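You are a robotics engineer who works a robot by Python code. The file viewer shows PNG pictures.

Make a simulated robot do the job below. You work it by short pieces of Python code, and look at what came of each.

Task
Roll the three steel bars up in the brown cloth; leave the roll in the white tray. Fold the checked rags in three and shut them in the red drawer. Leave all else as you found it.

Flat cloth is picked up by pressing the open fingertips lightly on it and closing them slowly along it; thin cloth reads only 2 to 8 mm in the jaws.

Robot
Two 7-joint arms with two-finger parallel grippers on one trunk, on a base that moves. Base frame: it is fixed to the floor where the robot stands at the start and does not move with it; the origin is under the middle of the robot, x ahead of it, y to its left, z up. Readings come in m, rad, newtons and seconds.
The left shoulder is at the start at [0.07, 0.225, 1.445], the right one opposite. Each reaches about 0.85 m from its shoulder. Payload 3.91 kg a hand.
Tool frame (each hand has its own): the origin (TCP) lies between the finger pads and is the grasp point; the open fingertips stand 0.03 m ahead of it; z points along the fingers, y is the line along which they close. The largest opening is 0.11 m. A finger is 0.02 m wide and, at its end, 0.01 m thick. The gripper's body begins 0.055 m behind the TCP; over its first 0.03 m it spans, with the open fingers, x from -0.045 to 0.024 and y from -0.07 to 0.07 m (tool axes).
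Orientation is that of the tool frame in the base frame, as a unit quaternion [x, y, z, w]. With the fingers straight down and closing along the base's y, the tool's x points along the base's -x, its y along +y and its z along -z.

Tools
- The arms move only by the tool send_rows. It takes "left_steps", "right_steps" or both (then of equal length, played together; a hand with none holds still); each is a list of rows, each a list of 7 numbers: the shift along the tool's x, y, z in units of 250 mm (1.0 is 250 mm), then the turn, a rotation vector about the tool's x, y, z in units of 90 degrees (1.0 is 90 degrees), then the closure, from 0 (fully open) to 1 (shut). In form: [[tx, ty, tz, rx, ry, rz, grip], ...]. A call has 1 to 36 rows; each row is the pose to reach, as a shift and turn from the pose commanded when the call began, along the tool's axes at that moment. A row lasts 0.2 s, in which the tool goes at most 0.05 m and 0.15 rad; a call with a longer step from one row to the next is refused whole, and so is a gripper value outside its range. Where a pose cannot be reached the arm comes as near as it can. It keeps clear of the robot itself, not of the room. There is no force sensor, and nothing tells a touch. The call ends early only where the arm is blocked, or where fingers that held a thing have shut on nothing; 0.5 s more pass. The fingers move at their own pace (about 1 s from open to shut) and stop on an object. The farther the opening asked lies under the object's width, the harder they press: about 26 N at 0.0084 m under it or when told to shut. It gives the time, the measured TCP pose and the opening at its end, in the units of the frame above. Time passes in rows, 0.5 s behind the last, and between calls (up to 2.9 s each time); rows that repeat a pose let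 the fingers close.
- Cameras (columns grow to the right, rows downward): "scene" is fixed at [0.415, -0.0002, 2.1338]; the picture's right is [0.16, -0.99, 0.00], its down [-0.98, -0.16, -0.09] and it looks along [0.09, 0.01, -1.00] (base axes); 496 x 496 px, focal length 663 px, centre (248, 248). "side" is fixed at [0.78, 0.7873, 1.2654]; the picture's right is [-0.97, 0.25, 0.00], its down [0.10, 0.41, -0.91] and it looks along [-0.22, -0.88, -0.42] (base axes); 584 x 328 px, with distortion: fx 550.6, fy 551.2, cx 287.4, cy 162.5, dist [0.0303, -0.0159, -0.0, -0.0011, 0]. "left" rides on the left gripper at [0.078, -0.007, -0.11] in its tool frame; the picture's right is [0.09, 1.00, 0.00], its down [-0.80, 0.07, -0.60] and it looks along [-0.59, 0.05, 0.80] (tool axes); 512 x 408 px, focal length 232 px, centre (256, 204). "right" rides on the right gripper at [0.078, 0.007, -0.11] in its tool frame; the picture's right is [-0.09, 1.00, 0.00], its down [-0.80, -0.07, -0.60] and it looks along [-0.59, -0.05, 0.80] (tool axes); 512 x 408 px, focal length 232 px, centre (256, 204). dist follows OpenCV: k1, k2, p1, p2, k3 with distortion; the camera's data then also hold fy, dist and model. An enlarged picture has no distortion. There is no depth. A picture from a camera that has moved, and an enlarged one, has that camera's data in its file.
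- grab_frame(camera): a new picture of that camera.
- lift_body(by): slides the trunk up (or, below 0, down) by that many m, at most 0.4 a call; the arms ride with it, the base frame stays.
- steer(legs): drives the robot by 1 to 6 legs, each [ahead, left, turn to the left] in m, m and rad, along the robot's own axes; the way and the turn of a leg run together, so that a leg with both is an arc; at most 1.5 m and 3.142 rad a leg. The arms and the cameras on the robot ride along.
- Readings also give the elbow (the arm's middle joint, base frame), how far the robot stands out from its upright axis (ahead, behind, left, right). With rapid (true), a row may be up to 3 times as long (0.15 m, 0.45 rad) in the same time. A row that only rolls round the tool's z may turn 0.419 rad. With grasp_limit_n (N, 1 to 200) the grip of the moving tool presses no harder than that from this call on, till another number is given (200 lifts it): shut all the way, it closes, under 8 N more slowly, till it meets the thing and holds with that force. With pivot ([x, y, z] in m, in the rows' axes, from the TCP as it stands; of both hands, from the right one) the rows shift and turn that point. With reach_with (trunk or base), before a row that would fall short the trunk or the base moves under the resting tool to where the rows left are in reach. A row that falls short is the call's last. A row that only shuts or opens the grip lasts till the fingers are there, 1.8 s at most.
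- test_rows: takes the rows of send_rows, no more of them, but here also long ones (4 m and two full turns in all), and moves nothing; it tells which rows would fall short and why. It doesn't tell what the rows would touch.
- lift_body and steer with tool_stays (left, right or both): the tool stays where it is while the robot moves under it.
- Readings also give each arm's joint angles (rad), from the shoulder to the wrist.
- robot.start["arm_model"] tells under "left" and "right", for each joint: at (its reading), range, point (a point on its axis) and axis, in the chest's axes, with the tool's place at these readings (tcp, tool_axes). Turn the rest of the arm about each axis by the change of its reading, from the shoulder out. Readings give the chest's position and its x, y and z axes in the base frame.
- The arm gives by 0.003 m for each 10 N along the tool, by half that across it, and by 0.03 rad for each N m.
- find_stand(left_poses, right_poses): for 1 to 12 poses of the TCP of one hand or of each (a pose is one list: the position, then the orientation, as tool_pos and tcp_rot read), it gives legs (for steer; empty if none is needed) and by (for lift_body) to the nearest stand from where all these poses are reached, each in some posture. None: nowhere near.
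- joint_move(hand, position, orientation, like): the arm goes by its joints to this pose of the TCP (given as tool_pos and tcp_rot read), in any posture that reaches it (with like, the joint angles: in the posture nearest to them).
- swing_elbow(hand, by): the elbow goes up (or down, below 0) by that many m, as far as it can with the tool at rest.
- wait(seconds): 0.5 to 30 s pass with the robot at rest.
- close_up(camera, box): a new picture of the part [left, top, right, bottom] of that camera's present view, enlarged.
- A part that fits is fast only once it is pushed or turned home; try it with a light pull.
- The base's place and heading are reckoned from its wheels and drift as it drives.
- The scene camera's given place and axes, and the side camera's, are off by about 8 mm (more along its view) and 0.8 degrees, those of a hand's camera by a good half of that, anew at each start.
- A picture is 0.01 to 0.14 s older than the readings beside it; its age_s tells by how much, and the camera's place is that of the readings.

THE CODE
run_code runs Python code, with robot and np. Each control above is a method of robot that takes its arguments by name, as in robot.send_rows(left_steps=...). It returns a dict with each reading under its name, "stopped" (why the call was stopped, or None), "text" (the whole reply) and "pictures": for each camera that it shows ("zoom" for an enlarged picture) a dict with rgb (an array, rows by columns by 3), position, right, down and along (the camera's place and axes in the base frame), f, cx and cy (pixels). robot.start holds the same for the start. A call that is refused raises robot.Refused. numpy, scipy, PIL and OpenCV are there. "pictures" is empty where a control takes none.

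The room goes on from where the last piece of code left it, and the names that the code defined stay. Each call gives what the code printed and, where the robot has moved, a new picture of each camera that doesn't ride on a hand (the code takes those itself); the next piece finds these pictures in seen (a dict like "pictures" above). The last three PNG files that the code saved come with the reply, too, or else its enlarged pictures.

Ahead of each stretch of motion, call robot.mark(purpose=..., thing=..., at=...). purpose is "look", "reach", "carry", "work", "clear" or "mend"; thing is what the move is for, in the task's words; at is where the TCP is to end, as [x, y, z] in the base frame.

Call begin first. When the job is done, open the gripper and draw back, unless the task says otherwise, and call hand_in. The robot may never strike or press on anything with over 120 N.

Request:
begin()

```text
The code runs in /workdir/runs/start0.
clock: 0.0
left_tool_pos: [0.5302, 0.2478, 0.9785]
left_tcp_rot: [0.0, 1.0, 0.0, -0.001]
left_gripper_width: 0.11
left_joint angles: [0.262, 0.012, 0.047, 1.393, 0.007, -1.651, -0.056]
left_elbow: [0.167, 0.23, 1.16]
right_tool_pos: [0.4013, -0.1877, 0.9348]
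right_tcp_rot: [-0.001, 1.0, -0.001, -0.002]
right_gripper_width: 0.11
right_joint angles: [-0.164, 0.021, -0.12, 1.737, 0.035, -1.571, 0.086]
right_elbow: [0.041, -0.229, 1.146]
trunk travel left (down, up): [-0.94, 0.0]
robot x, y, heading: [0.0032, 0.0006, -0.003]
stands out: [0.58, 0.26, 0.32, 0.28]
chest position: [0.0045, 0.0002, 1.4448]
chest axes: [[1.0, 0.0, -0.0031], [0.0, 1.0, -0.0002], [0.0031, 0.0002, 1.0]]
at 0 s; pictures: scene, side
```

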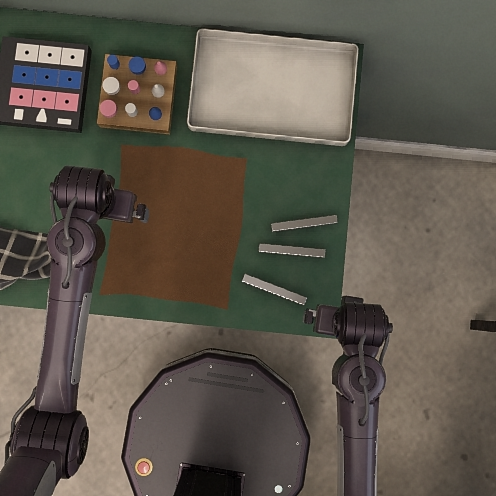

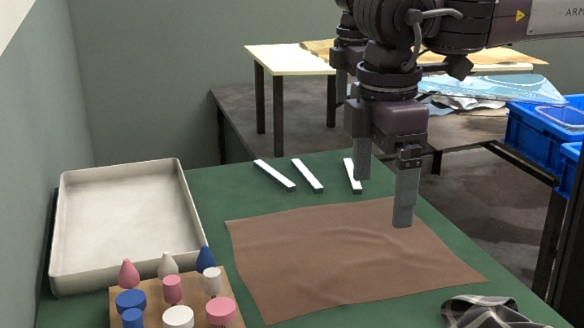

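```python
import numpy as np, cv2
from PIL import Image
print(robot.start.keys())
print(robot.start['text'])
print(robot.start['arm_model'])
def save(p,name,scale=1):
    im=Image.fromarray(p['rgb'])
    if scale!=1: im=im.resize((int(im.width*scale),int(im.height*scale)),Image.LANCZOS)
    im.save(name)
for c in ['left','right']:
    r=robot.grab_frame(camera=c)
    p=r['pictures'][c]
    print({k:v for k,v in p.items() if k!='rgb'})
    save(p,c+'.png',2)
r=robot.grab_frame(camera='scene'); save(r['pictures']['scene'],'scene.png',2)
print({k:v for k,v in r['pictures']['scene'].items() if k!='rgb'})
```

```text
dict_keys(['stopped', 'text', 'clock', 'left_tool_pos', 'left_tcp_rot', 'left_gripper_width', 'left_joint angles', 'left_elbow', 'right_tool_pos', 'right_tcp_rot', 'right_gripper_width', 'right_joint angles', 'right_elbow', 'trunk travel left (down, up)', 'robot x, y, heading', 'stands out', 'chest position', 'chest axes', 'pictures', 'arm_model'])
clock: 0.0
left_tool_pos: [0.5302, 0.2478, 0.9785]
left_tcp_rot: [0.0, 1.0, 0.0, -0.001]
left_gripper_width: 0.11
left_joint angles: [0.262, 0.012, 0.047, 1.393, 0.007, -1.651, -0.056]
left_elbow: [0.167, 0.23, 1.16]
right_tool_pos: [0.4013, -0.1877, 0.9348]
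right_tcp_rot: [-0.001, 1.0, -0.001, -0.002]
right_gripper_width: 0.11
right_joint angles: [-0.164, 0.021, -0.12, 1.737, 0.035, -1.571, 0.086]
right_elbow: [0.041, -0.229, 1.146]
trunk travel left (down, up): [-0.94, 0.0]
robot x, y, heading: [0.0032, 0.0006, -0.003]
stands out: [0.58, 0.26, 0.32, 0.28]
chest position: [0.0045, 0.0002, 1.4448]
chest axes: [[1.0, 0.0, -0.0031], [0.0, 1.0, -0.0002], [0.0031, 0.0002, 1.0]]
{'left': {'at': [0.2611, 0.01274, 0.04643, 1.3926, 0.00698, -1.65195, -0.05568], 'range': [[-1.15192, 2.96706], [-0.40143, 2.56563], [-2.56563, 2.56563], [0.03491, 2.51327], [-1.46608, 1.46608], [-2.00713, 2.00713], [-3.00197, 3.00197]], 'point': [[0.0655, 0.1548, 0.0004], [0.0655, 0.2248, 0.0004], [0.089, 0.2259, -0.0864], [0.1631, 0.2296, -0.2839], [0.4485, 0.2433, -0.2792], [0.5231, 0.2474, -0.2727], [0.5234, 0.2474, -0.3277]], 'axis': [[0.0, -1.0, -0.0002], [0.9653, 0.0, 0.2612], [-0.2612, -0.0129, 0.9652], [0.0481, -0.9988, -0.0004], [-0.0862, -0.0045, 0.9963], [0.0551, -0.9985, 0.0002], [-0.0053, -0.0001, 1.0]], 'slides': [False, False, False, False, False, False, False], 'tcp': [0.5241, 0.2474, -0.4627], 'tool_axes': [[-1.0, 0.0006, -0.0053], [0.0006, 1.0, 0.0001], [0.0053, 0.0001, -1.0]]}, 'right': {'at': [-0.16371, 0.02094, -0.12008, 1.73713, 0.03491, -1.57167, 0.08587], 'range': [[-1.15192, 2.96706], [-0.40143, 2.56563], [-2.56563, 2.56563], [0.03491, 2.51327], [-1.46608, 1.46608], [-2.00713, 2.00713], [-3.00197, 3.00197]], 'point': [[0.0655, -0.1552, 0.0004], [0.0655, -0.2252, 0.0004], [0.0511, -0.2271, -0.0885], [0.0371, -0.2291, -0.2989], [0.3201, -0.1944, -0.3177], [0.3948, -0.1879, -0.3174], [0.395, -0.1879, -0.3724]], 'axis': [[0.0, -1.0, -0.0002], [-0.9871, 0.0, 0.16], [-0.1599, -0.0207, -0.9869], [0.1216, -0.9926, 0.0011], [0.0044, -0.0006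, -1.0], [0.0869, -0.9962, 0.001], [0.0036, -0.0007, -1.0]], 'slides': [False, False, False, False, False, False, False], 'tcp': [0.3955, -0.188, -0.5074], 'tool_axes': [[-1.0, -0.0011, -0.0036], [-0.0011, 1.0, -0.0007], [0.0036, -0.0007, -1.0]]}}
{'position': array([0.452 , 0.2409, 1.0884]), 'right': array([-8.630e-02,  9.963e-01, -3.000e-04]), 'down': array([0.8022, 0.0696, 0.5929]), 'along': array([ 0.5907,  0.0509, -0.8053]), 'f': 232.5, 'cx': 256.0, 'cy': 204.0, 'age_s': 0.097}
{'position': array([ 0.3233, -0.1809,  1.0461]), 'right': array([ 0.0879,  0.9961, -0.0014]), 'down': array([ 0.8028, -0.07  ,  0.592 ]), 'along': array([ 0.5896, -0.0532, -0.8059]), 'f': 232.5, 'cx': 256.0, 'cy': 204.0, 'age_s': 0.072}
{'position': array([ 4.1500e-01, -2.0000e-04,  2.1338e+00]), 'right': array([ 0.1642, -0.9864,  0.    ]), 'down': array([-0.9824, -0.1636, -0.0907]), 'along': array([ 0.0895,  0.0149, -0.9959]), 'f': 663.1, 'cx': 248.0, 'cy': 248.0, 'age_s': 0.084}
at 0 s; pictures: left.png, right.png, scene.png
```

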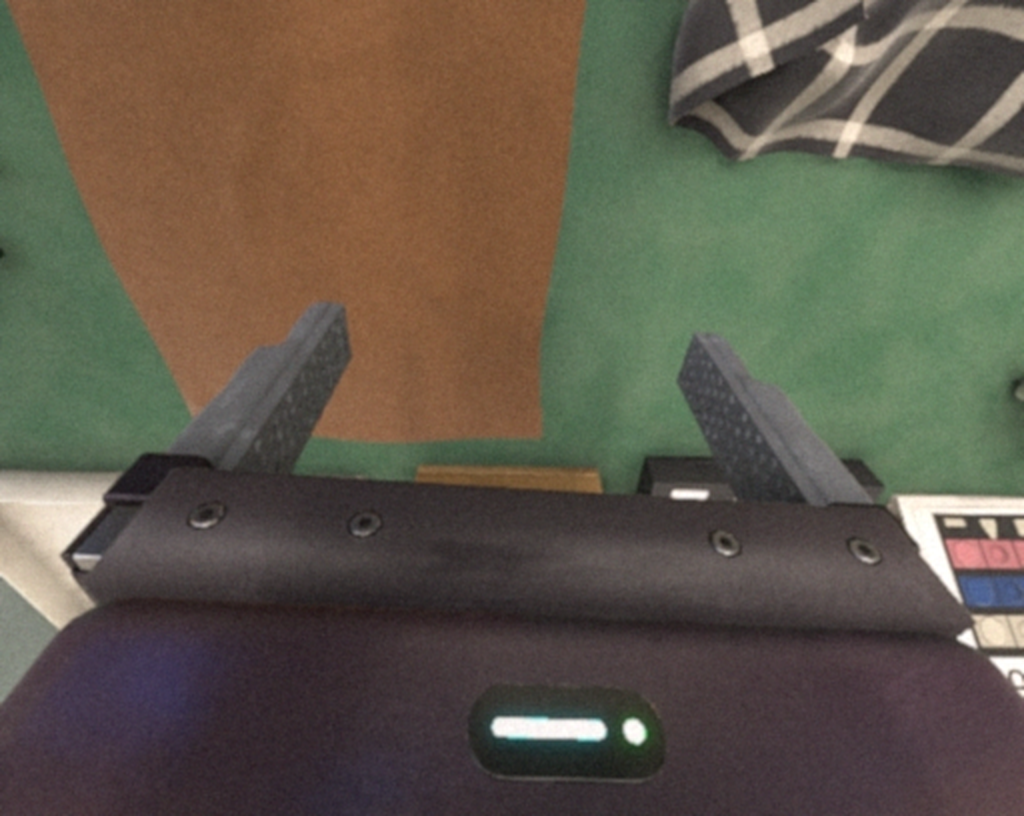

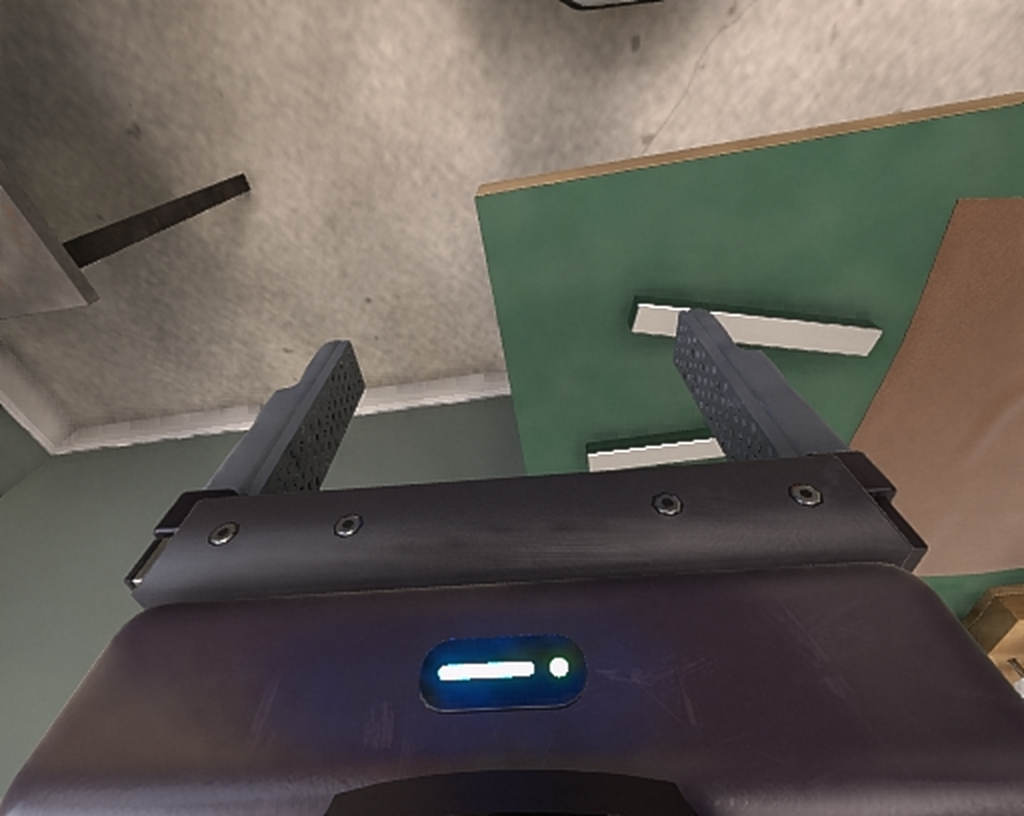

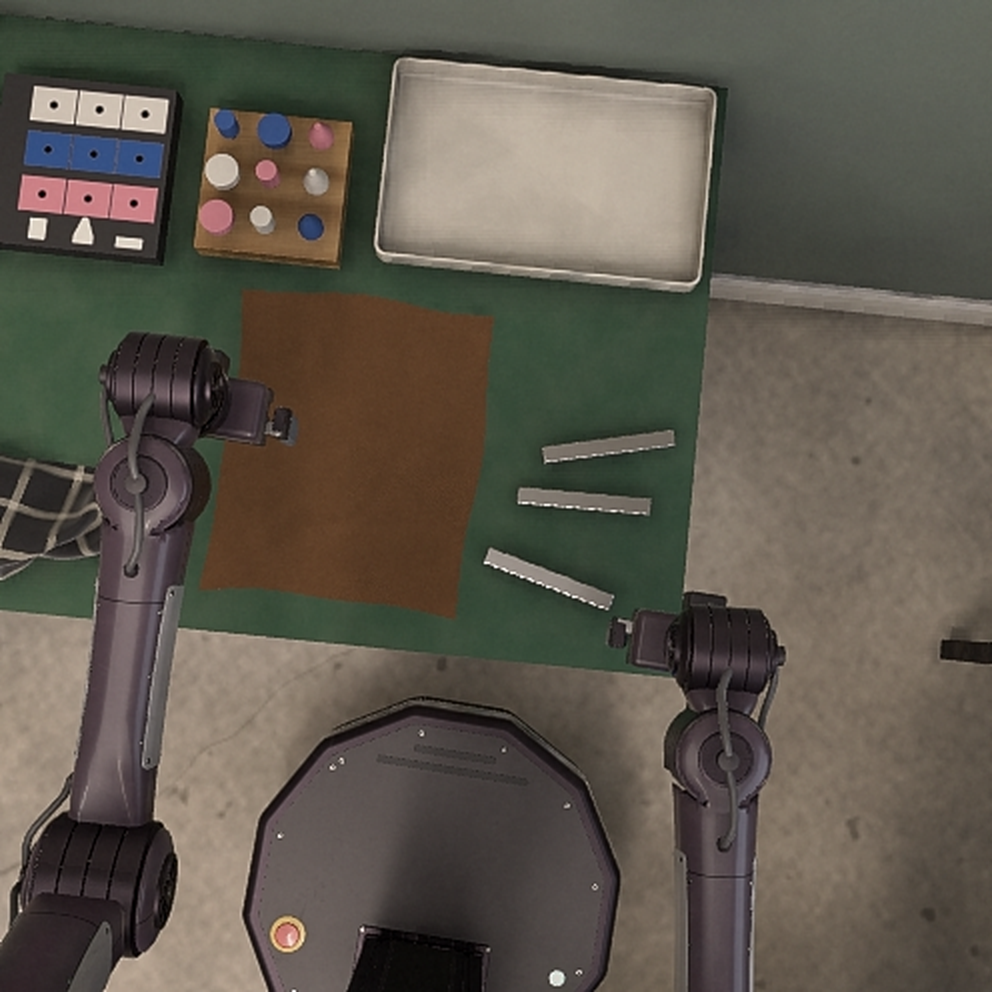

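```python
r=robot.close_up(camera='scene',box=[220,190,360,330]); z1=r['pictures']['zoom']; save(z1,'z1.png')
print({k:v for k,v in z1.items() if k!='rgb'}, z1['rgb'].shape)
r=robot.close_up(camera='side',box=[230,130,400,230]); z2=r['pictures']['zoom']; save(z2,'z2.png')
print({k:v for k,v in z2.items() if k!='rgb'}, z2['rgb'].shape)
r=robot.grab_frame(camera='side'); sd=r['pictures']['side']; save(sd,'side.png',2)
print({k:v for k,v in sd.items() if k!='rgb'})
```

```text
{'position': array([ 4.1500e-01, -2.0000e-04,  2.1338e+00]), 'right': array([ 0.1642, -0.9864,  0.    ]), 'down': array([-0.9824, -0.1636, -0.0907]), 'along': array([ 0.0895,  0.0149, -0.9959]), 'f': 2349.4, 'cx': 99.2, 'cy': 205.5, 'age_s': 0.084} (496, 496, 3)
{'position': array([0.78  , 0.7873, 1.2654]), 'right': array([-0.9691,  0.2468,  0.    ]), 'down': array([ 0.1035,  0.4062, -0.9079]), 'along': array([-0.2241, -0.8798, -0.4192]), 'f': 1804.1, 'cx': 201.5, 'cy': 106.3, 'age_s': 0.077} (327, 584, 3)
{'position': array([0.78  , 0.7873, 1.2654]), 'right': array([-0.9691,  0.2468,  0.    ]), 'down': array([ 0.1035,  0.4062, -0.9079]), 'along': array([-0.2241, -0.8798, -0.4192]), 'f': 550.6, 'cx': 287.4, 'cy': 162.5, 'fy': 551.2, 'dist': array([ 0.0303, -0.0159, -0.    , -0.0011,  0.    ]), 'model': 'radial', 'age_s': 0.077}
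at 0 s; pictures: z1.png, z2.png, side.png
```

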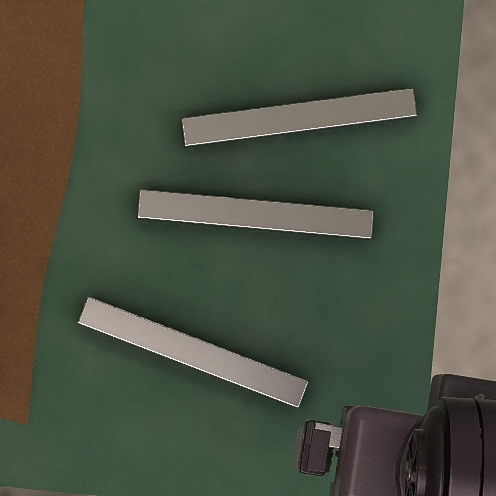

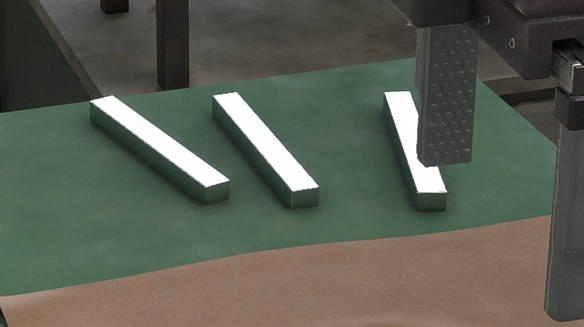

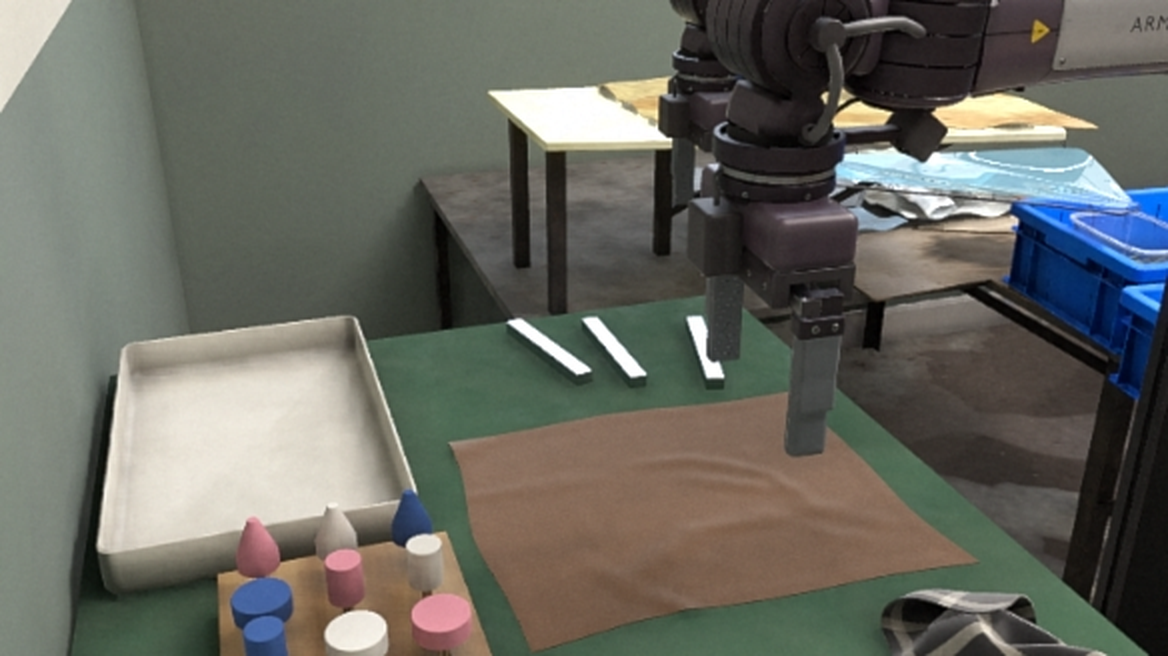

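```python
from scipy.spatial.transform import Rotation as Rot
def ray(p,u,v):
    f=p['f']; fy=p.get('fy',f)
    x=(u-p['cx'])/f; y=(v-p['cy'])/fy
    if 'dist' in p and p['dist'] is not None:
        q=cv2.undistortPoints(np.array([[[x,y]]],float),np.eye(3),np.array(p['dist'],float))[0,0]; x,y=q
    d=np.array(p['right'])*x+np.array(p['down'])*y+np.array(p['along'])
    return np.array(p['position'],float),d/np.linalg.norm(d)
def onz(p,u,v,z):
    o,d=ray(p,u,v); return o+d*(z-o[2])/d[2]
def tri(*obs):
    A=np.zeros((3,3));b=np.zeros(3);R=[]
    for p,u,v in obs:
        o,d=ray(p,u,v); M=np.eye(3)-np.outer(d,d); A+=M;b+=M@o;R.append((o,M))
    X=np.linalg.solve(A,b)
    return X,[round(float(np.linalg.norm(M@(X-o))),4) for o,M in R]
def proj(p,X):
    d=np.array(X)-p['position']; z=d@p['along']
    return (p['cx']+p['f']*(d@p['right'])/z, p['cy']+p.get('fy',p['f'])*(d@p['down'])/z)
np.set_printoptions(precision=4,suppress=True,linewidth=150)
pairs={'A1':((182,118),(207,186)),'A2':((185,145),(230,180)),'A3':((417,115),(112,96)),'A4':((413,89),(90,101)),
'B1':((140,190),(292,191)),'B2':((138,217),(319,187)),'B3':((372,237),(237,92)),'B4':((373,211),(213,95)),
'C1':((88,297),(418,193)),'C2':((79,322),(446,192)),'C3':((298,407),(410,92)),'C4':((308,380),(384,93))}
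for k,(a,b) in pairs.items(): print(k,tri((z1,*a),(z2,*b)))
sc=robot.grab_frame(camera='scene')['pictures']['scene']
cl={'far-right':((494,317),(450,442)),'far-left':((243,290),(531,650)),'near-left':((201,588),(977,562))}
for k,(a,b) in cl.items(): print(k,tri((sc,a[0]/2,a[1]/2),(sd,b[0]/2,b[1]/2)))
L0=robot.grab_frame(camera='left')['pictures']['left']; R0=robot.grab_frame(camera='right')['pictures']['right']
print('C1 r',tri((z1,88,297),(R0,869/2,356/2)),tri((z2,418,193),(R0,869/2,356/2)))
print('C2 r',tri((z1,79,322),(R0,882/2,328/2)),tri((z2,446,192),(R0,882/2,328/2)))
print('C3 r',tri((z1,298,407),(R0,637/2,303/2)),tri((z2,410,92),(R0,637/2,303/2)))
print('C4 r',tri((z1,308,380),(R0,632/2,333/2)),tri((z2,384,93),(R0,632/2,333/2)))
print('nr cloth',tri((sc,455/2,618/2),(R0,958/2,198/2)))
print('fl cloth',tri((sc,243/2,290/2),(L0,542/2,437/2)),tri((sd,531/2,650/2),(L0,542/2,437/2)))
r=robot.close_up(camera='right',box=[290,120,460,255]); zr=r['pictures']['zoom']; save(zr,'zr.png',1.5)
r=robot.close_up(camera='scene',box=[80,130,280,330]); z3=r['pictures']['zoom']; save(z3,'z3.png',2)
r=robot.close_up(camera='side',box=[210,170,510,328]); z4=r['pictures']['zoom']; save(z4,'z4.png',2)
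```

```text
A1 (array([ 0.58  , -0.0159,  0.8392]), [0.0073, 0.0073])
A2 (array([ 0.566 , -0.0201,  0.8387]), [0.0068, 0.0068])
A3 (array([ 0.6033, -0.1448,  0.8361]), [0.0074, 0.0074])
A4 (array([ 0.6172, -0.1404,  0.8365]), [0.0075, 0.0075])
B1 (array([0.5379, 0.0004, 0.8387]), [0.0061, 0.0061])
B2 (array([ 0.5229, -0.0009,  0.8385]), [0.0061, 0.0061])
B3 (array([ 0.5323, -0.1303,  0.8368]), [0.0071, 0.0071])
B4 (array([ 0.5469, -0.1287,  0.8372]), [0.0069, 0.0069])
C1 (array([0.4755, 0.019 , 0.8387]), [0.0053, 0.0053])
C2 (array([0.4612, 0.0217, 0.8387]), [0.0052, 0.0052])
C3 (array([ 0.4344, -0.1047,  0.8367]), [0.0057, 0.0057])
C4 (array([ 0.4496, -0.1077,  0.8365]), [0.0061, 0.0061])
far-right (array([0.7005, 0.0527, 0.8304]), [0.0085, 0.0085])
far-left (array([0.688 , 0.3033, 0.8364]), [0.0056, 0.0056])
near-left (array([0.3926, 0.291 , 0.8333]), [0.0033, 0.0033])
C1 r (array([0.4814, 0.018 , 0.804 ]), [0.001, 0.001]) (array([ 0.4638, -0.0002,  0.8274]), [0.0017, 0.0017])
C2 r (array([0.4659, 0.0212, 0.8004]), [0.0019, 0.0019]) (array([0.4481, 0.0011, 0.8264]), [0.0012, 0.0012])
C3 r (array([ 0.4426, -0.1139,  0.7823]), [0.003, 0.003]) (array([ 0.4222, -0.1261,  0.8261]), [0.0023, 0.0023])
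C4 r (array([ 0.4586, -0.1169,  0.7897]), [0.0034, 0.0034]) (array([ 0.4382, -0.1276,  0.8269]), [0.0025, 0.0025])
nr cloth (array([0.4026, 0.042 , 0.7877]), [0.0047, 0.0047])
fl cloth (array([0.7008, 0.2994, 0.7923]), [0.0124, 0.0124]) (array([0.6779, 0.2831, 0.8157]), [0.0005, 0.0005])
at 0 s; pictures: zr.png, z3.png, z4.png
```

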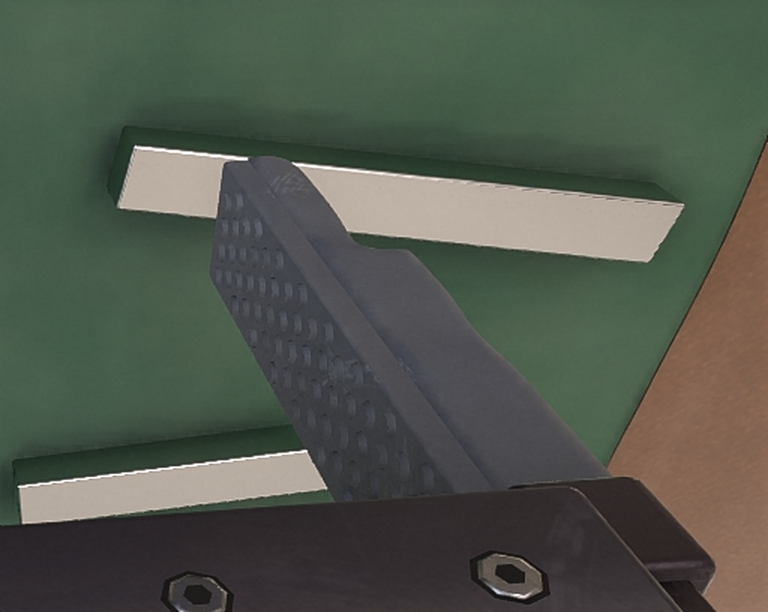

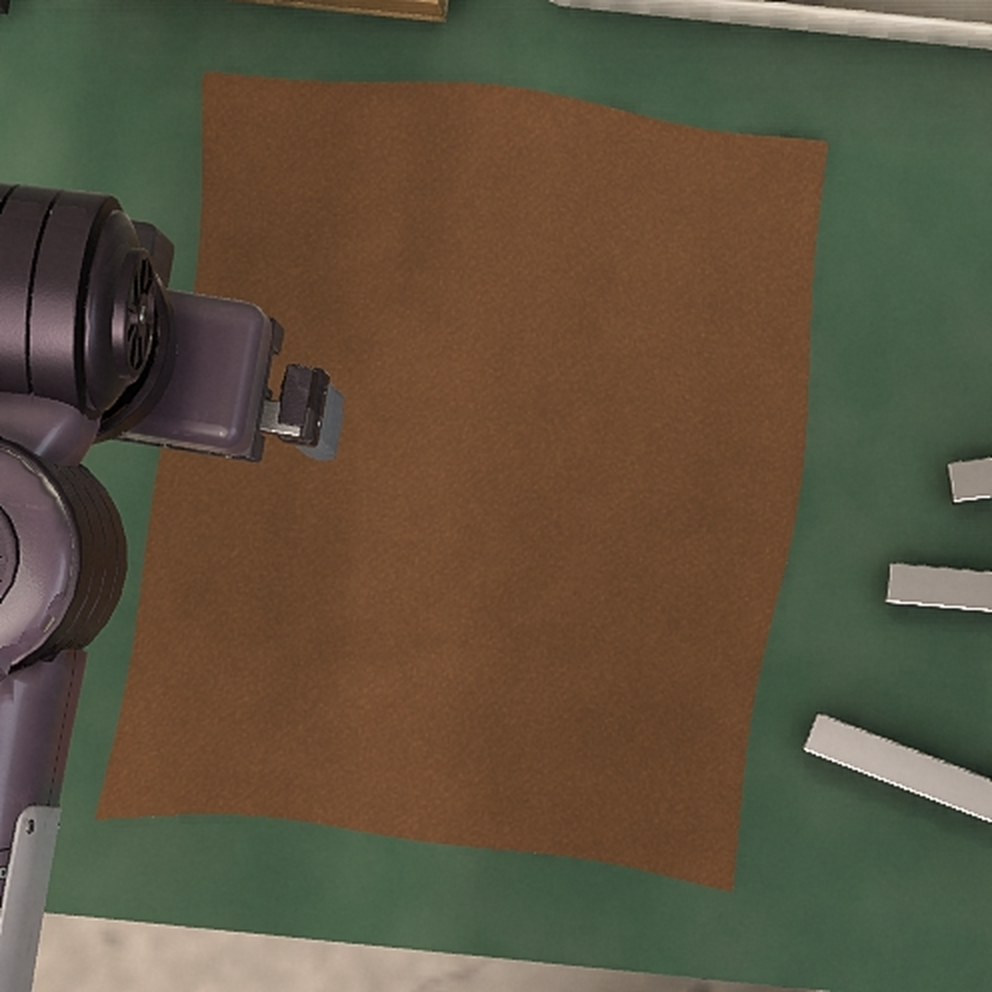

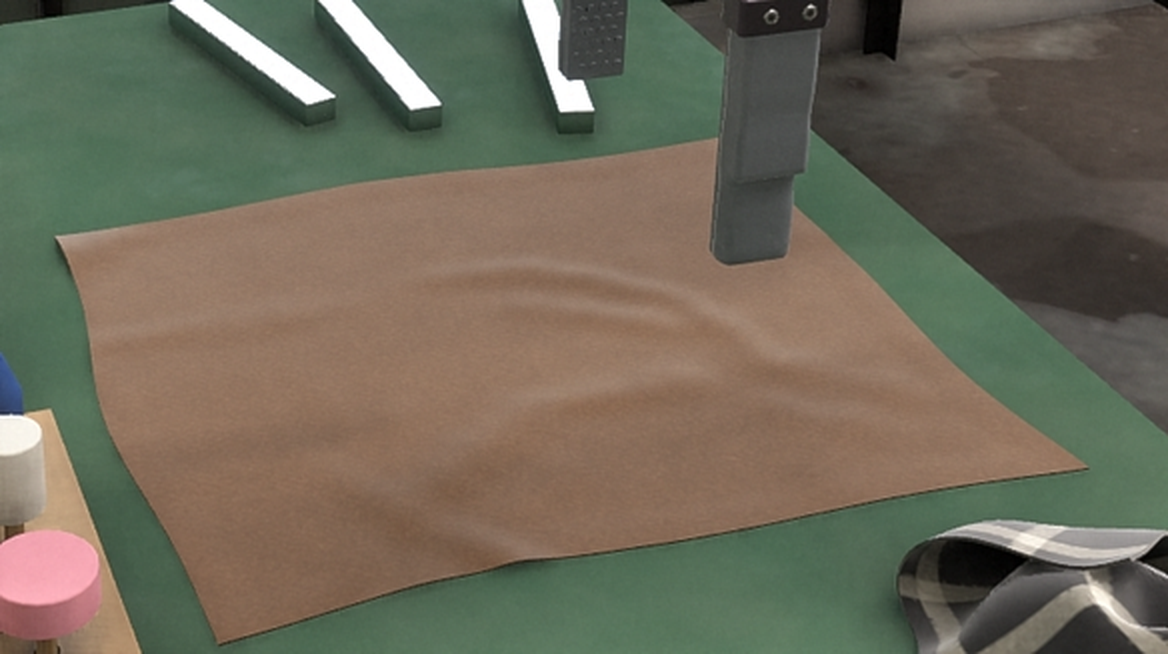

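```python
r=robot.close_up(camera='side',box=[335,130,435,240]); zs=r['pictures']['zoom']; save(zs,'a.png',2); print(zs['rgb'].shape,zs['f'])
r=robot.close_up(camera='left',box=[130,130,390,240]); zl=r['pictures']['zoom']; save(zl,'b.png',2); print(zl['rgb'].shape,zl['f'])
r=robot.close_up(camera='right',box=[130,130,390,240]); zr2=r['pictures']['zoom']; save(zr2,'c.png',2); print(zr2['rgb'].shape,zr2['f'])
```

```text
(327, 584, 3) 1641.4
(408, 512, 3) 457.8
(408, 512, 3) 457.8
at 0 s; pictures: a.png, b.png, c.png
```

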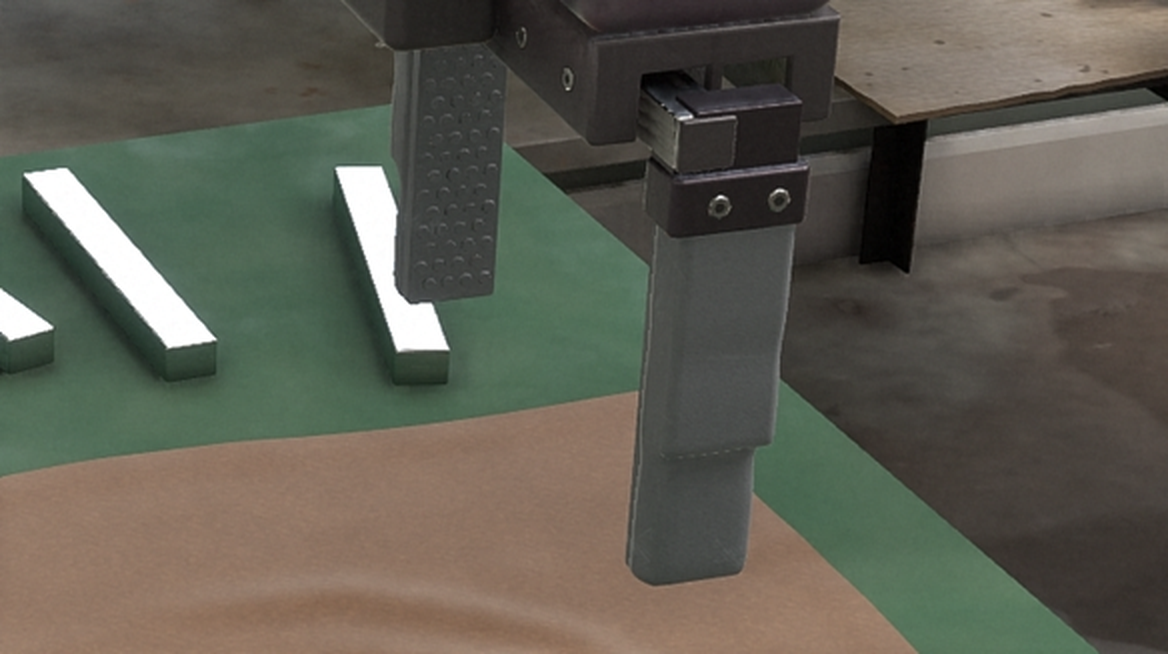

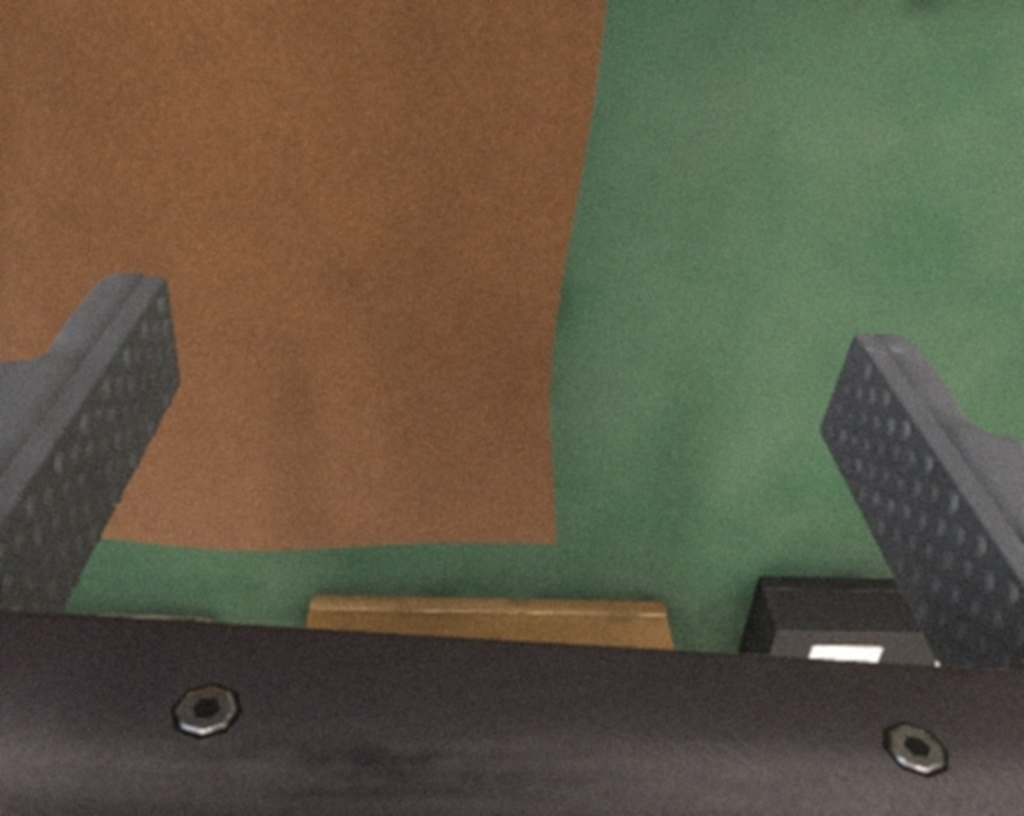

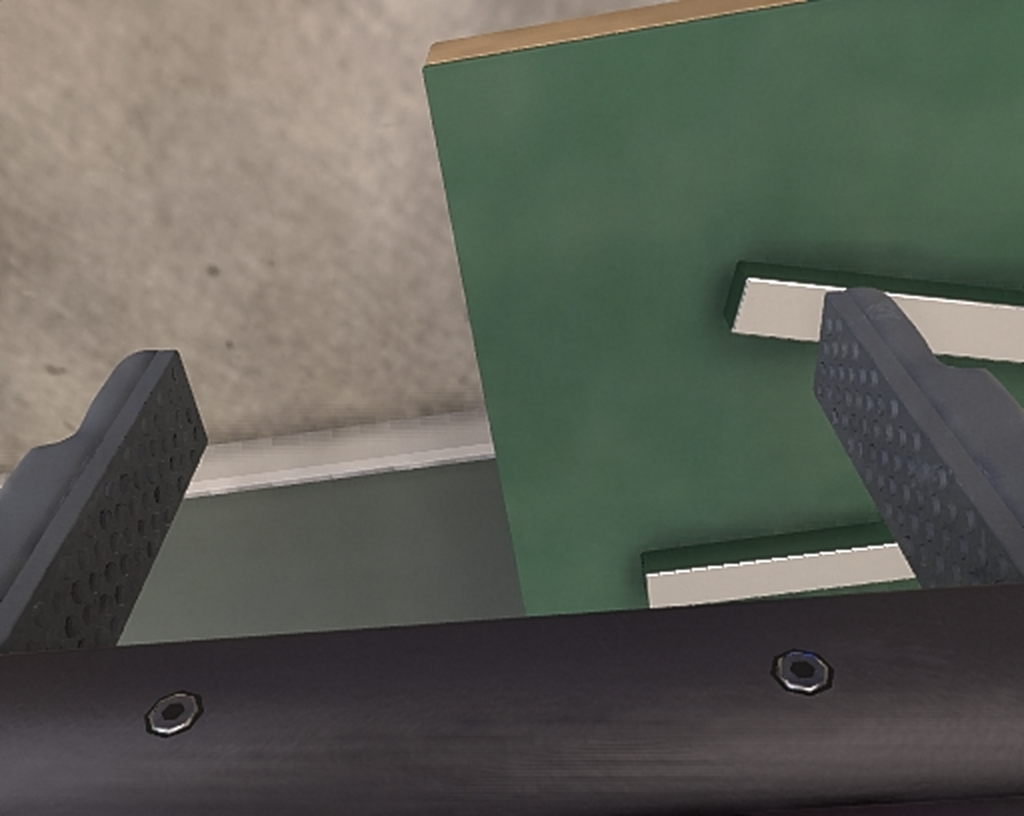

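```python
from scipy.optimize import least_squares
S0=robot.start
def pose(r,h): return np.array(r[h+'_tool_pos'],float),Rot.from_quat(r[h+'_tcp_rot'])
CAMS=['scene','side','left','right']
def corr(p,d):
    M=np.array([p['right'],p['down'],p['along']],float).T
    M2=M@Rot.from_rotvec(d[:3]).as_matrix()
    q=dict(p); q['position']=np.array(p['position'])+M@d[3:6]; q['right'],q['down'],q['along']=M2.T
    return q
def projd(p,X):
    d=np.array(X)-p['position']; z=d@p['along']; x=(d@p['right'])/z; y=(d@p['down'])/z
    if p.get('dist') is not None:
        k1,k2,p1,p2,k3=p['dist']; r2=x*x+y*y; s=1+k1*r2+k2*r2*r2
        x,y=x*s+2*p1*x*y+p2*(r2+2*x*x), y*s+p1*(r2+2*y*y)+2*p2*x*y
    return np.array([p['cx']+p['f']*x,p['cy']+p.get('fy',p['f'])*y])
OBS=[]  # (pointname, cam, pic, u, v, sigma)
KNOWN={}
pl,Rl=pose(S0,'left'); pr,Rr=pose(S0,'right')
for nm,t,a,b in [('mp',[.01,-.055,.03],(165,280),(177,351)),('mm',[-.01,-.055,.03],(180,383),(208,440)),('pp',[.01,.055,.03],(857,337),(826,293)),('pm',[-.01,.055,.03],(821,432),(814,393))]:
    KNOWN['L'+nm]=pl+Rl.apply(t); KNOWN['R'+nm]=pr+Rr.apply(t)
    OBS.append(('L'+nm,'left',zl,a[0]/2,a[1]/2,2)); OBS.append(('R'+nm,'right',zr2,b[0]/2,b[1]/2,2))
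OBS+= [('Lmm','side',zs,410/2,303/2,2.5),('Lmp','side',zs,494/2,293/2,2.5)]
KNOWN['Lo']=pl+Rl.apply([0,.063,.03]); OBS.append(('Lo','side',zs,693/2,581/2,4))
for k,(a,b) in pairs.items(): OBS+=[(k,'scene',z1,*a,1.2),(k,'side',z2,*b,1.2)]
OBS+=[('C1','right',zr,651/1.5,262/1.5,1.5),('C2','right',zr,684/1.5,204/1.5,1.5),('C3','right',zr,135/1.5,146/1.5,1.5),('C4','right',zr,118/1.5,208/1.5,1.5),('B3','right',zr,18/1.5,486/1.5,1.5)]
OBS+=[('cFR','scene',z3,828/2,142/2,1),('cFR','side',z4,55/2,236/2,1),('cFL','scene',z3,204/2,72/2,1),('cFL','side',z4,219/2,644/2,1),('cFL','left',zl,556/2,542/2,1),
('cNL','scene',z3,97/2,818/2,1),('cNL','side',z4,1088/2,467/2,1),('cNR','scene',z3,734/2,890/2,1),('cNR','right',R0,958/2,198/2,.7),('tc','right',zr2,424/2,68/2,1)]
ZG={k:'bar' for k in pairs}; ZG.update({k:'cloth' for k in ['cFL','cNL','cNR']}); ZG['tc']='cloth'
def solve(OBS,KNOWN,ZG,verbose=True):
    names=sorted({o[0] for o in OBS}-set(KNOWN)); groups=sorted(set(ZG.values()))
    X0=[]
    for n in names:
        ob=[(o[2],o[3],o[4]) for o in OBS if o[0]==n]
        X0.append(tri(*ob)[0] if len(ob)>1 else onz(*ob[0],0.82))
    x0=np.r_[np.zeros(24),np.ravel(X0),np.full(len(groups),0.82)]
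    def res(x):
        D={c:x[6*i:6*i+6] for i,c in enumerate(CAMS)}
        P=dict(KNOWN); P.update({n:x[24+3*i:27+3*i] for i,n in enumerate(names)})
        G=dict(zip(groups,x[24+3*len(names):]))
        r=[]
        for n,c,p,u,v,s in OBS: r+=list((projd(corr(p,D[c]),P[n])-[u,v])/s)
        for c in CAMS:
            k=1 if c in('scene','side') else .55
            r+=list(D[c][:3]/(k*np.radians(.55)))+list(D[c][3:]/(k*np.array([.005,.005,.009])))
        for n,g in ZG.items(): r.append((P[n][2]-G[g])/(.0003 if g=='bar' else .0015))
        return np.array(r)
    s=least_squares(res,x0,x_scale=.01); x=s.x
    cov=np.linalg.inv(s.jac.T@s.jac); sd_=np.sqrt(np.diag(cov))
    D={c:x[6*i:6*i+6] for i,c in enumerate(CAMS)}
    P={n:x[24+3*i:27+3*i] for i,n in enumerate(names)}
    if verbose:
        print('cost',2*s.cost,len(s.fun)-len(x))
        for c in CAMS: print(c,np.degrees(D[c][:3]),D[c][3:])
        for i,n in enumerate(names): print(n,P[n],sd_[24+3*i:27+3*i])
        print(dict(zip(groups,x[24+3*len(names):])),sd_[24+3*len(names):])
        print([(o[0],o[1],s.fun[2*i:2*i+2].round(1)) for i,o in enumerate(OBS) if np.abs(s.fun[2*i:2*i+2]).max()>1.5])
    return D,P
D,P=solve(OBS,KNOWN,ZG)
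```

```text
cost 27.400350483211604 63
scene [-0.8008  0.6671  0.0723] [0.0024 0.0032 0.0133]
side [ 0.3185 -0.1208  0.1384] [0.0007 0.0016 0.0083]
left [-0.1932 -0.0392 -0.0751] [-0.0022 -0.0001  0.0078]
right [-0.0078 -0.0598  0.2623] [-0.0005 -0.0011 -0.0004]
A1 [ 0.5686 -0.0387  0.8293] [0.0009 0.0009 0.001 ]
A2 [ 0.5546 -0.0428  0.8293] [0.0009 0.0009 0.001 ]
A3 [ 0.5924 -0.1668  0.8292] [0.0011 0.001  0.0011]
A4 [ 0.6064 -0.1624  0.8292] [0.0011 0.001  0.0011]
B1 [ 0.5262 -0.0223  0.8293] [0.0009 0.0009 0.001 ]
B2 [ 0.5112 -0.0235  0.8292] [0.0009 0.0009 0.001 ]
B3 [ 0.521  -0.1523  0.8293] [0.001  0.0007 0.001 ]
B4 [ 0.5355 -0.1511  0.8293] [0.001  0.0009 0.0011]
C1 [ 0.4634 -0.0035  0.8293] [0.0008 0.0008 0.001 ]
C2 [ 0.4488 -0.0011  0.8292] [0.0008 0.0008 0.001 ]
C3 [ 0.4225 -0.1269  0.8293] [0.0008 0.0006 0.0011]
C4 [ 0.4377 -0.1297  0.8292] [0.0008 0.0006 0.0011]
cFL [0.6775 0.2806 0.8185] [0.0012 0.001  0.0011]
cFR [0.6906 0.0295 0.8189] [0.0012 0.0011 0.0013]
cNL [0.3766 0.2696 0.8195] [0.001  0.0014 0.0012]
cNR [0.3894 0.0175 0.8178] [0.0008 0.001  0.0014]
tc [ 0.3684 -0.2023  0.8186] [0.0008 0.0007 0.002 ]
{'bar': np.float64(0.8292630914484079), 'cloth': np.float64(0.8185798748791889)} [0.001  0.0013]
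[]
at 0 s; pictures: none, as the robot has not moved
```

```python
ZT=0.8185
def C(p,cam): return corr(p,D[cam])
scc=C(sc,'scene'); sdc=C(sd,'side')
for nm,(u,v) in {'edge L':(0,611),'edge R':(660,673),'far R':(727,88),'far L':(0,17),'right edge':(686,580),'rag':(95,470),'rag2':(0,578),'pegNR':(339,268),'pegNL':(198,260)}.items(): print(nm,onz(scc,u/2,v/2,ZT))
for nm,a,b in [('trayFR',(714,90),(126,346)),('trayNR',(695,289),(353,317)),('trayFL',(398,60),(101,550)),('trayNL',(378,251),(411,497))]:
    print(nm,tri((scc,a[0]/2,a[1]/2),(sdc,b[0]/2,b[1]/2)))
for nm,(u,v) in {'base front':(425,697),'base right':(620,880),'base left':(244,920),'trunk fr':(488,947),'trunk fl':(360,928)}.items(): print(nm,onz(scc,u/2,v/2,0.3),onz(scc,u/2,v/2,1.0))
AM=S0['arm_model']
def fk(h,q,chest=np.zeros(3),yaw=0):
    m=AM[h]; R=np.eye(3); t=np.zeros(3); pts=[]
    for i in range(7):
        a=np.array(m['axis'][i]); a=a/np.linalg.norm(a); p=np.array(m['point'][i])
        pts.append(R@p+t)
        Ri=Rot.from_rotvec(a*(q[i]-m['at'][i])).as_matrix()
        t=R@(p-Ri@p)+t; R=R@Ri
    Y=Rot.from_euler('z',yaw).as_matrix()
    return Y@(R@np.array(m['tcp'])+t)+chest, Y@R@np.array(m['tool_axes']).T, [Y@p+chest for p in pts]
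def ik(h,p,R,chest,q0=None,yaw=0):
    m=AM[h]; lo,hi=np.array(m['range']).T
    q0=np.array(m['at'] if q0 is None else q0)
    def f(q):
        pp,RR,_=fk(h,q,chest,yaw)
        return np.r_[(pp-p)*10,Rot.from_matrix(RR@R.as_matrix().T).as_rotvec(),(q-q0)*.003]
    s=least_squares(f,np.clip(q0,lo+.06,hi-.06),bounds=(lo+.05,hi-.05))
    return s.x,np.linalg.norm(s.fun[:3])/10,np.linalg.norm(s.fun[3:6])
RD=Rot.from_quat([0,1,0,0])
def ori(yaw=0,tilt=0,tdir=0):
    # fingers down, yawed (deg); then the hand's body leans by tilt (deg) toward the direction tdir (deg)
    ax=np.array([-np.sin(np.radians(tdir)),np.cos(np.radians(tdir)),0])
    return Rot.from_rotvec(ax*np.radians(tilt))*Rot.from_euler('z',yaw,degrees=True)*RD
for bx,cz in [(0.07,1.30),(0.07,1.25),(0.1,1.3),(0.1,1.25)]:
    ch=np.array([bx,0.146,cz]); print(bx,cz)
    for p,o in [((.58,-.10,.85),ori(107)),((.46,.146,.86),ori(92)),((.40,.05,.85),ori(0)),((.68,.06,.85),ori(0)),((.55,.06,1.02),ori(0)),((.33,.05,.88),ori(0,40,180)),((.80,-.02,.92),ori(92))]:
        q,e,er=ik('right',np.array(p),o,ch); print('  ',p,q.round(2),round(e,3),round(er,2))
```

```text
edge L [0.3253 0.457  0.8185]
edge R [ 0.3699 -0.1874  0.8185]
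far R [ 0.9609 -0.1647  0.8185]
far L [0.9113 0.5705 0.8185]
right edge [ 0.4636 -0.1988  0.8185]
rag [0.4759 0.3915 0.8185]
rag2 [0.3568 0.4631 0.8185]
pegNR [0.7142 0.1899 0.8185]
pegNL [0.699  0.3296 0.8185]
trayFR (array([ 0.9424, -0.1483,  0.8507]), [0.0008, 0.0008])
trayNR (array([ 0.7463, -0.1604,  0.8499]), [0.0027, 0.0027])
trayFL (array([0.9215, 0.1632, 0.853 ]), [0.001, 0.001])
trayNL (array([0.7305, 0.1504, 0.8512]), [0.0011, 0.0011])
base front [0.2689 0.05   0.3   ] [0.3245 0.0297 1.    ]
base right [ 0.0701 -0.2499  0.3   ] [ 0.2021 -0.1549  1.    ]
base left [-0.0625  0.2402  0.3   ] [0.1205 0.1467 1.    ]
trunk fr [-0.0454 -0.0885  0.3   ] [ 0.1311 -0.0556  1.    ]
trunk fl [-0.0481  0.085   0.3   ] [0.1294 0.0512 1.    ]
0.07 1.3
   (0.58, -0.1, 0.85) [ 0.29 -0.04  0.26  1.4  -0.81 -1.72 -1.3 ] 0.0 0.0
   (0.46, 0.146, 0.86) [ 0.02 -0.12 -0.44  1.68 -0.52 -1.78 -0.65] 0.0 0.0
   (0.4, 0.05, 0.85) [-0.25  0.14 -0.47  2.    0.09 -1.72  0.4 ] 0.0 0.0
   (0.68, 0.06, 0.85) [ 0.66 -0.16 -0.2   0.84  0.07 -1.52  0.19] 0.0 0.0
   (0.55, 0.06, 1.02) [ 0.22 -0.08 -0.32  1.93  0.   -1.96  0.32] 0.006 0.21
   (0.33, 0.05, 0.88) [-0.92  0.09 -0.67  2.27  0.78 -0.49 -0.38] 0.0 0.0
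   (0.8, -0.02, 0.92) [ 1.21 -0.08 -0.03  0.12  0.   -1.2  -1.52] 0.008 0.14
0.07 1.25
   (0.58, -0.1, 0.85) [ 0.3  -0.11  0.29  1.54 -0.69 -1.87 -1.45] 0.0 0.0
   (0.46, 0.146, 0.86) [ 0.02 -0.18 -0.43  1.79 -0.48 -1.92 -0.72] 0.0 0.0
   (0.4, 0.05, 0.85) [-0.22  0.13 -0.46  2.12  0.05 -1.86  0.43] 0.0 0.0
   (0.68, 0.06, 0.85) [ 0.65 -0.16 -0.21  0.99  0.07 -1.66  0.19] 0.0 0.0
   (0.55, 0.06, 1.02) [ 0.24 -0.08 -0.31  2.05  0.   -1.96  0.32] 0.01 0.34
   (0.33, 0.05, 0.88) [ 0.56  0.77 -1.54  2.41 -1.06 -1.7   2.61] 0.0 0.0
   (0.8, -0.02, 0.92) [ 1.29 -0.09 -0.02  0.12 -0.   -1.33 -1.52] 0.005 0.09
0.1 1.3
   (0.58, -0.1, 0.85) [ 0.19 -0.08  0.28  1.54 -0.79 -1.75 -1.35] 0.0 0.0
   (0.46, 0.146, 0.86) [-0.06 -0.09 -0.49  1.76 -0.51 -1.78 -0.62] 0.0 0.0
   (0.4, 0.05, 0.85) [-0.32  0.2  -0.51  2.07  0.09 -1.7   0.45] 0.0 0.0
   (0.68, 0.06, 0.85) [ 0.53 -0.14 -0.24  1.04  0.08 -1.59  0.2 ] 0.0 0.0
   (0.55, 0.06, 1.02) [ 0.13 -0.05 -0.34  2.05  0.   -1.96  0.35] 0.007 0.23
   (0.33, 0.05, 0.88) [ 1.19  0.45 -2.47  2.31 -0.11 -1.66  2.47] 0.0 0.0
   (0.8, -0.02, 0.92) [ 1.21 -0.09 -0.03  0.12 -0.   -1.32 -1.51] 0.001 0.02
0.1 1.25
   (0.58, -0.1, 0.85) [ 0.2  -0.14  0.3   1.67 -0.66 -1.9  -1.5 ] 0.0 0.0
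   (0.46, 0.146, 0.86) [-0.06 -0.15 -0.48  1.88 -0.47 -1.93 -0.69] 0.0 0.0
   (0.4, 0.05, 0.85) [-0.3   0.18 -0.49  2.2   0.04 -1.85  0.48] 0.0 0.0
   (0.68, 0.06, 0.85) [ 0.53 -0.14 -0.24  1.17  0.07 -1.72  0.21] 0.0 0.0
   (0.55, 0.06, 1.02) [ 0.14 -0.05 -0.34  2.16  0.   -1.96  0.35] 0.01 0.36
   (0.33, 0.05, 0.88) [ 0.38  0.74 -1.46  2.42 -1.22 -1.83  2.7 ] 0.0 0.0
   (0.8, -0.02, 0.92) [ 1.14 -0.05 -0.04  0.39 -0.29 -1.53 -1.25] 0.0 0.0
at 0 s; pictures: none, as the robot has not moved
```

```python
from scipy.spatial.transform import Slerp
ST={'r':S0}; CMD={}; GR={'left':0.,'right':0.}
def sync(r,hands=('left','right')):
    ST['r']=r
    for h in hands: CMD[h]=pose(r,h)
sync(S0)
def show(r):
    print('stopped:',r['stopped'],'t',r['clock'],'base',r['robot x, y, heading'],'chest',r['chest position'])
    for h in ('left','right'):
        p,R=pose(r,h); e=(R*CMD[h][1].inv()).as_rotvec()
        print(h,p,'err',(p-CMD[h][0]),'rot',np.degrees(e).round(1),'w',r[h+'_gripper_width'],'q',np.round(r[h+'_joint angles'],2))
def G(w): return float(np.clip(1-w/0.11,0,1))
def plan(way,v=0.042,w=0.135,blend=0.03,ease=True):
    """way: {hand:[(pos,rot,grip),...]} equal lengths; v may be a list per segment. Returns {hand:[(pos,rot,grip)]}"""
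    hs=list(way); n=len(way[hs[0]])
    W={h:[(CMD[h][0],CMD[h][1],GR[h])] for h in hs}
    for h in hs:
        for p,R,g in way[h]:
            a=W[h][-1]; W[h].append((a[0] if p is None else np.array(p,float),a[1] if R is None else R,a[2] if g is None else g))
    vs=v if hasattr(v,'__len__') else [v]*n
    T=[0]
    for i in range(n):
        c=max(max(np.linalg.norm(W[h][i+1][0]-W[h][i][0])/vs[i],(W[h][i+1][1]*W[h][i][1].inv()).magnitude()/w,abs(W[h][i+1][2]-W[h][i][2])/0.2) for h in hs)
        T.append(T[-1]+max(c,0.3))
    T=np.array(T); k=0.9 if ease else 0.01   # box filter (rows) rounds the corners and eases both ends
    N=int(np.ceil(T[-1]+2*k-1e-6)); ts=np.linspace(-k,T[-1]+k,N+1)[1:]
    out={}
    for h in hs:
        Pp=np.array([x[0] for x in W[h]]); Gg=np.array([x[2] for x in W[h]]); sl=Slerp(T,Rot.concatenate([x[1] for x in W[h]]))
        o=[]
        for t in ts:
            tt=np.clip(t+np.linspace(-k,k,9),0,T[-1])
            o.append((np.array([np.interp(tt,T,Pp[:,j]).mean() for j in range(3)]),sl(tt).mean(),float(np.interp(tt,T,Gg).mean())))
        out[h]=o
    return out
def rows_of(h,seq):
    p0,R0_=CMD[h]
    return [[*map(float,R0_.inv().apply(p-p0)/.25),*map(float,(R0_.inv()*R).as_rotvec()/(np.pi/2)),float(np.clip(g,0,1))] for p,R,g in seq]
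def test(seqs):
    r=robot.test_rows(**{h+'_steps':rows_of(h,s[:36]) for h,s in seqs.items()}); print(len(next(iter(seqs.values()))),'rows:',r['text'][:700]); return r
def play(seqs,quiet=False,**kw):
    n=len(next(iter(seqs.values())))
    for a in range(0,n,36):
        part={h:s[a:a+36] for h,s in seqs.items()}
        r=robot.send_rows(**{h+'_steps':rows_of(h,s) for h,s in part.items()},**kw)
        for h,s in part.items(): CMD[h]=(s[-1][0],s[-1][1]); GR[h]=s[-1][2]
        ST['r']=r
        if r['stopped']:
            print(r['text']); show(r); sync(r,list(part)); return r
    if not quiet: show(r)
    return r
def go(v=0.042,w=0.135,ease=True,kw={},**way): return play(plan(way,v,w,ease=ease),**kw)
def grab(cam,name=None,scale=2):
    p=robot.grab_frame(camera=cam)['pictures'][cam]
    if name: save(p,name,scale)
    return C(p,cam)
def zoom(cam,box,name=None,scale=2):
    p=robot.close_up(camera=cam,box=[int(b) for b in box])['pictures']['zoom']
    if name: save(p,name,scale)
    return C(p,cam)
robot.mark(purpose='reach',thing='steel bars',at=[0.48,-0.04,0.935])
r=robot.steer(legs=[[0.075,0.146,0.0]]); sync(r); show(r)
r=robot.lift_body(by=-0.085,tool_stays='both'); sync(r); show(r); print(r['text'])
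L1=grab('left','left.png'); R1=grab('right','right.png')
```

```text
stopped: None t 2.0 base [0.0786, 0.1469, 0.0] chest [0.0811, 0.1493, 1.4448]
left [0.6064 0.397  0.9782] err [0. 0. 0.] rot [0. 0. 0.] w 0.11 q [ 0.26  0.01  0.05  1.39  0.01 -1.65 -0.06]
right [ 0.4776 -0.0387  0.9353] err [0. 0. 0.] rot [0. 0. 0.] w 0.11 q [-0.16  0.02 -0.12  1.74  0.04 -1.57  0.09]
stopped: None t 2.5 base [0.0785, 0.1468, 0.0] chest [0.0803, 0.1482, 1.4448]
left [0.6062 0.3957 0.9784] err [0. 0. 0.] rot [0. 0. 0.] w 0.11 q [ 0.26  0.01  0.05  1.39  0.01 -1.65 -0.06]
right [ 0.4772 -0.0398  0.9351] err [0. 0. 0.] rot [0. 0. 0.] w 0.11 q [-0.16  0.02 -0.12  1.74  0.04 -1.57  0.09]
clock: 2.5
left_tool_pos: [0.6062, 0.3957, 0.9784]
left_tcp_rot: [0.0, 1.0, 0.0, -0.001]
left_gripper_width: 0.11
left_joint angles: [0.264, 0.012, 0.047, 1.391, 0.007, -1.653, -0.056]
left_elbow: [0.243, 0.377, 1.161]
left hand out of reach, approached as far as the arm can: row 1
right_tool_pos: [0.4772, -0.0398, 0.9351]
right_tcp_rot: [-0.001, 1.0, -0.001, -0.002]
right_gripper_width: 0.11
right_joint angles: [-0.162, 0.021, -0.12, 1.737, 0.035, -1.574, 0.086]
right_elbow: [0.117, -0.081, 1.146]
trunk travel left (down, up): [-0.94, 0.0]
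robot x, y, heading: [0.0785, 0.1468, 0.0]
stands out: [0.58, 0.26, 0.32, 0.28]
chest position: [0.0803, 0.1482, 1.4448]
chest axes: [[1.0, 0.0003, -0.0033], [-0.0003, 1.0, -0.0004], [0.0033, 0.0004, 1.0]]
at 3 s; pictures: scene, side, left.png, right.png
```

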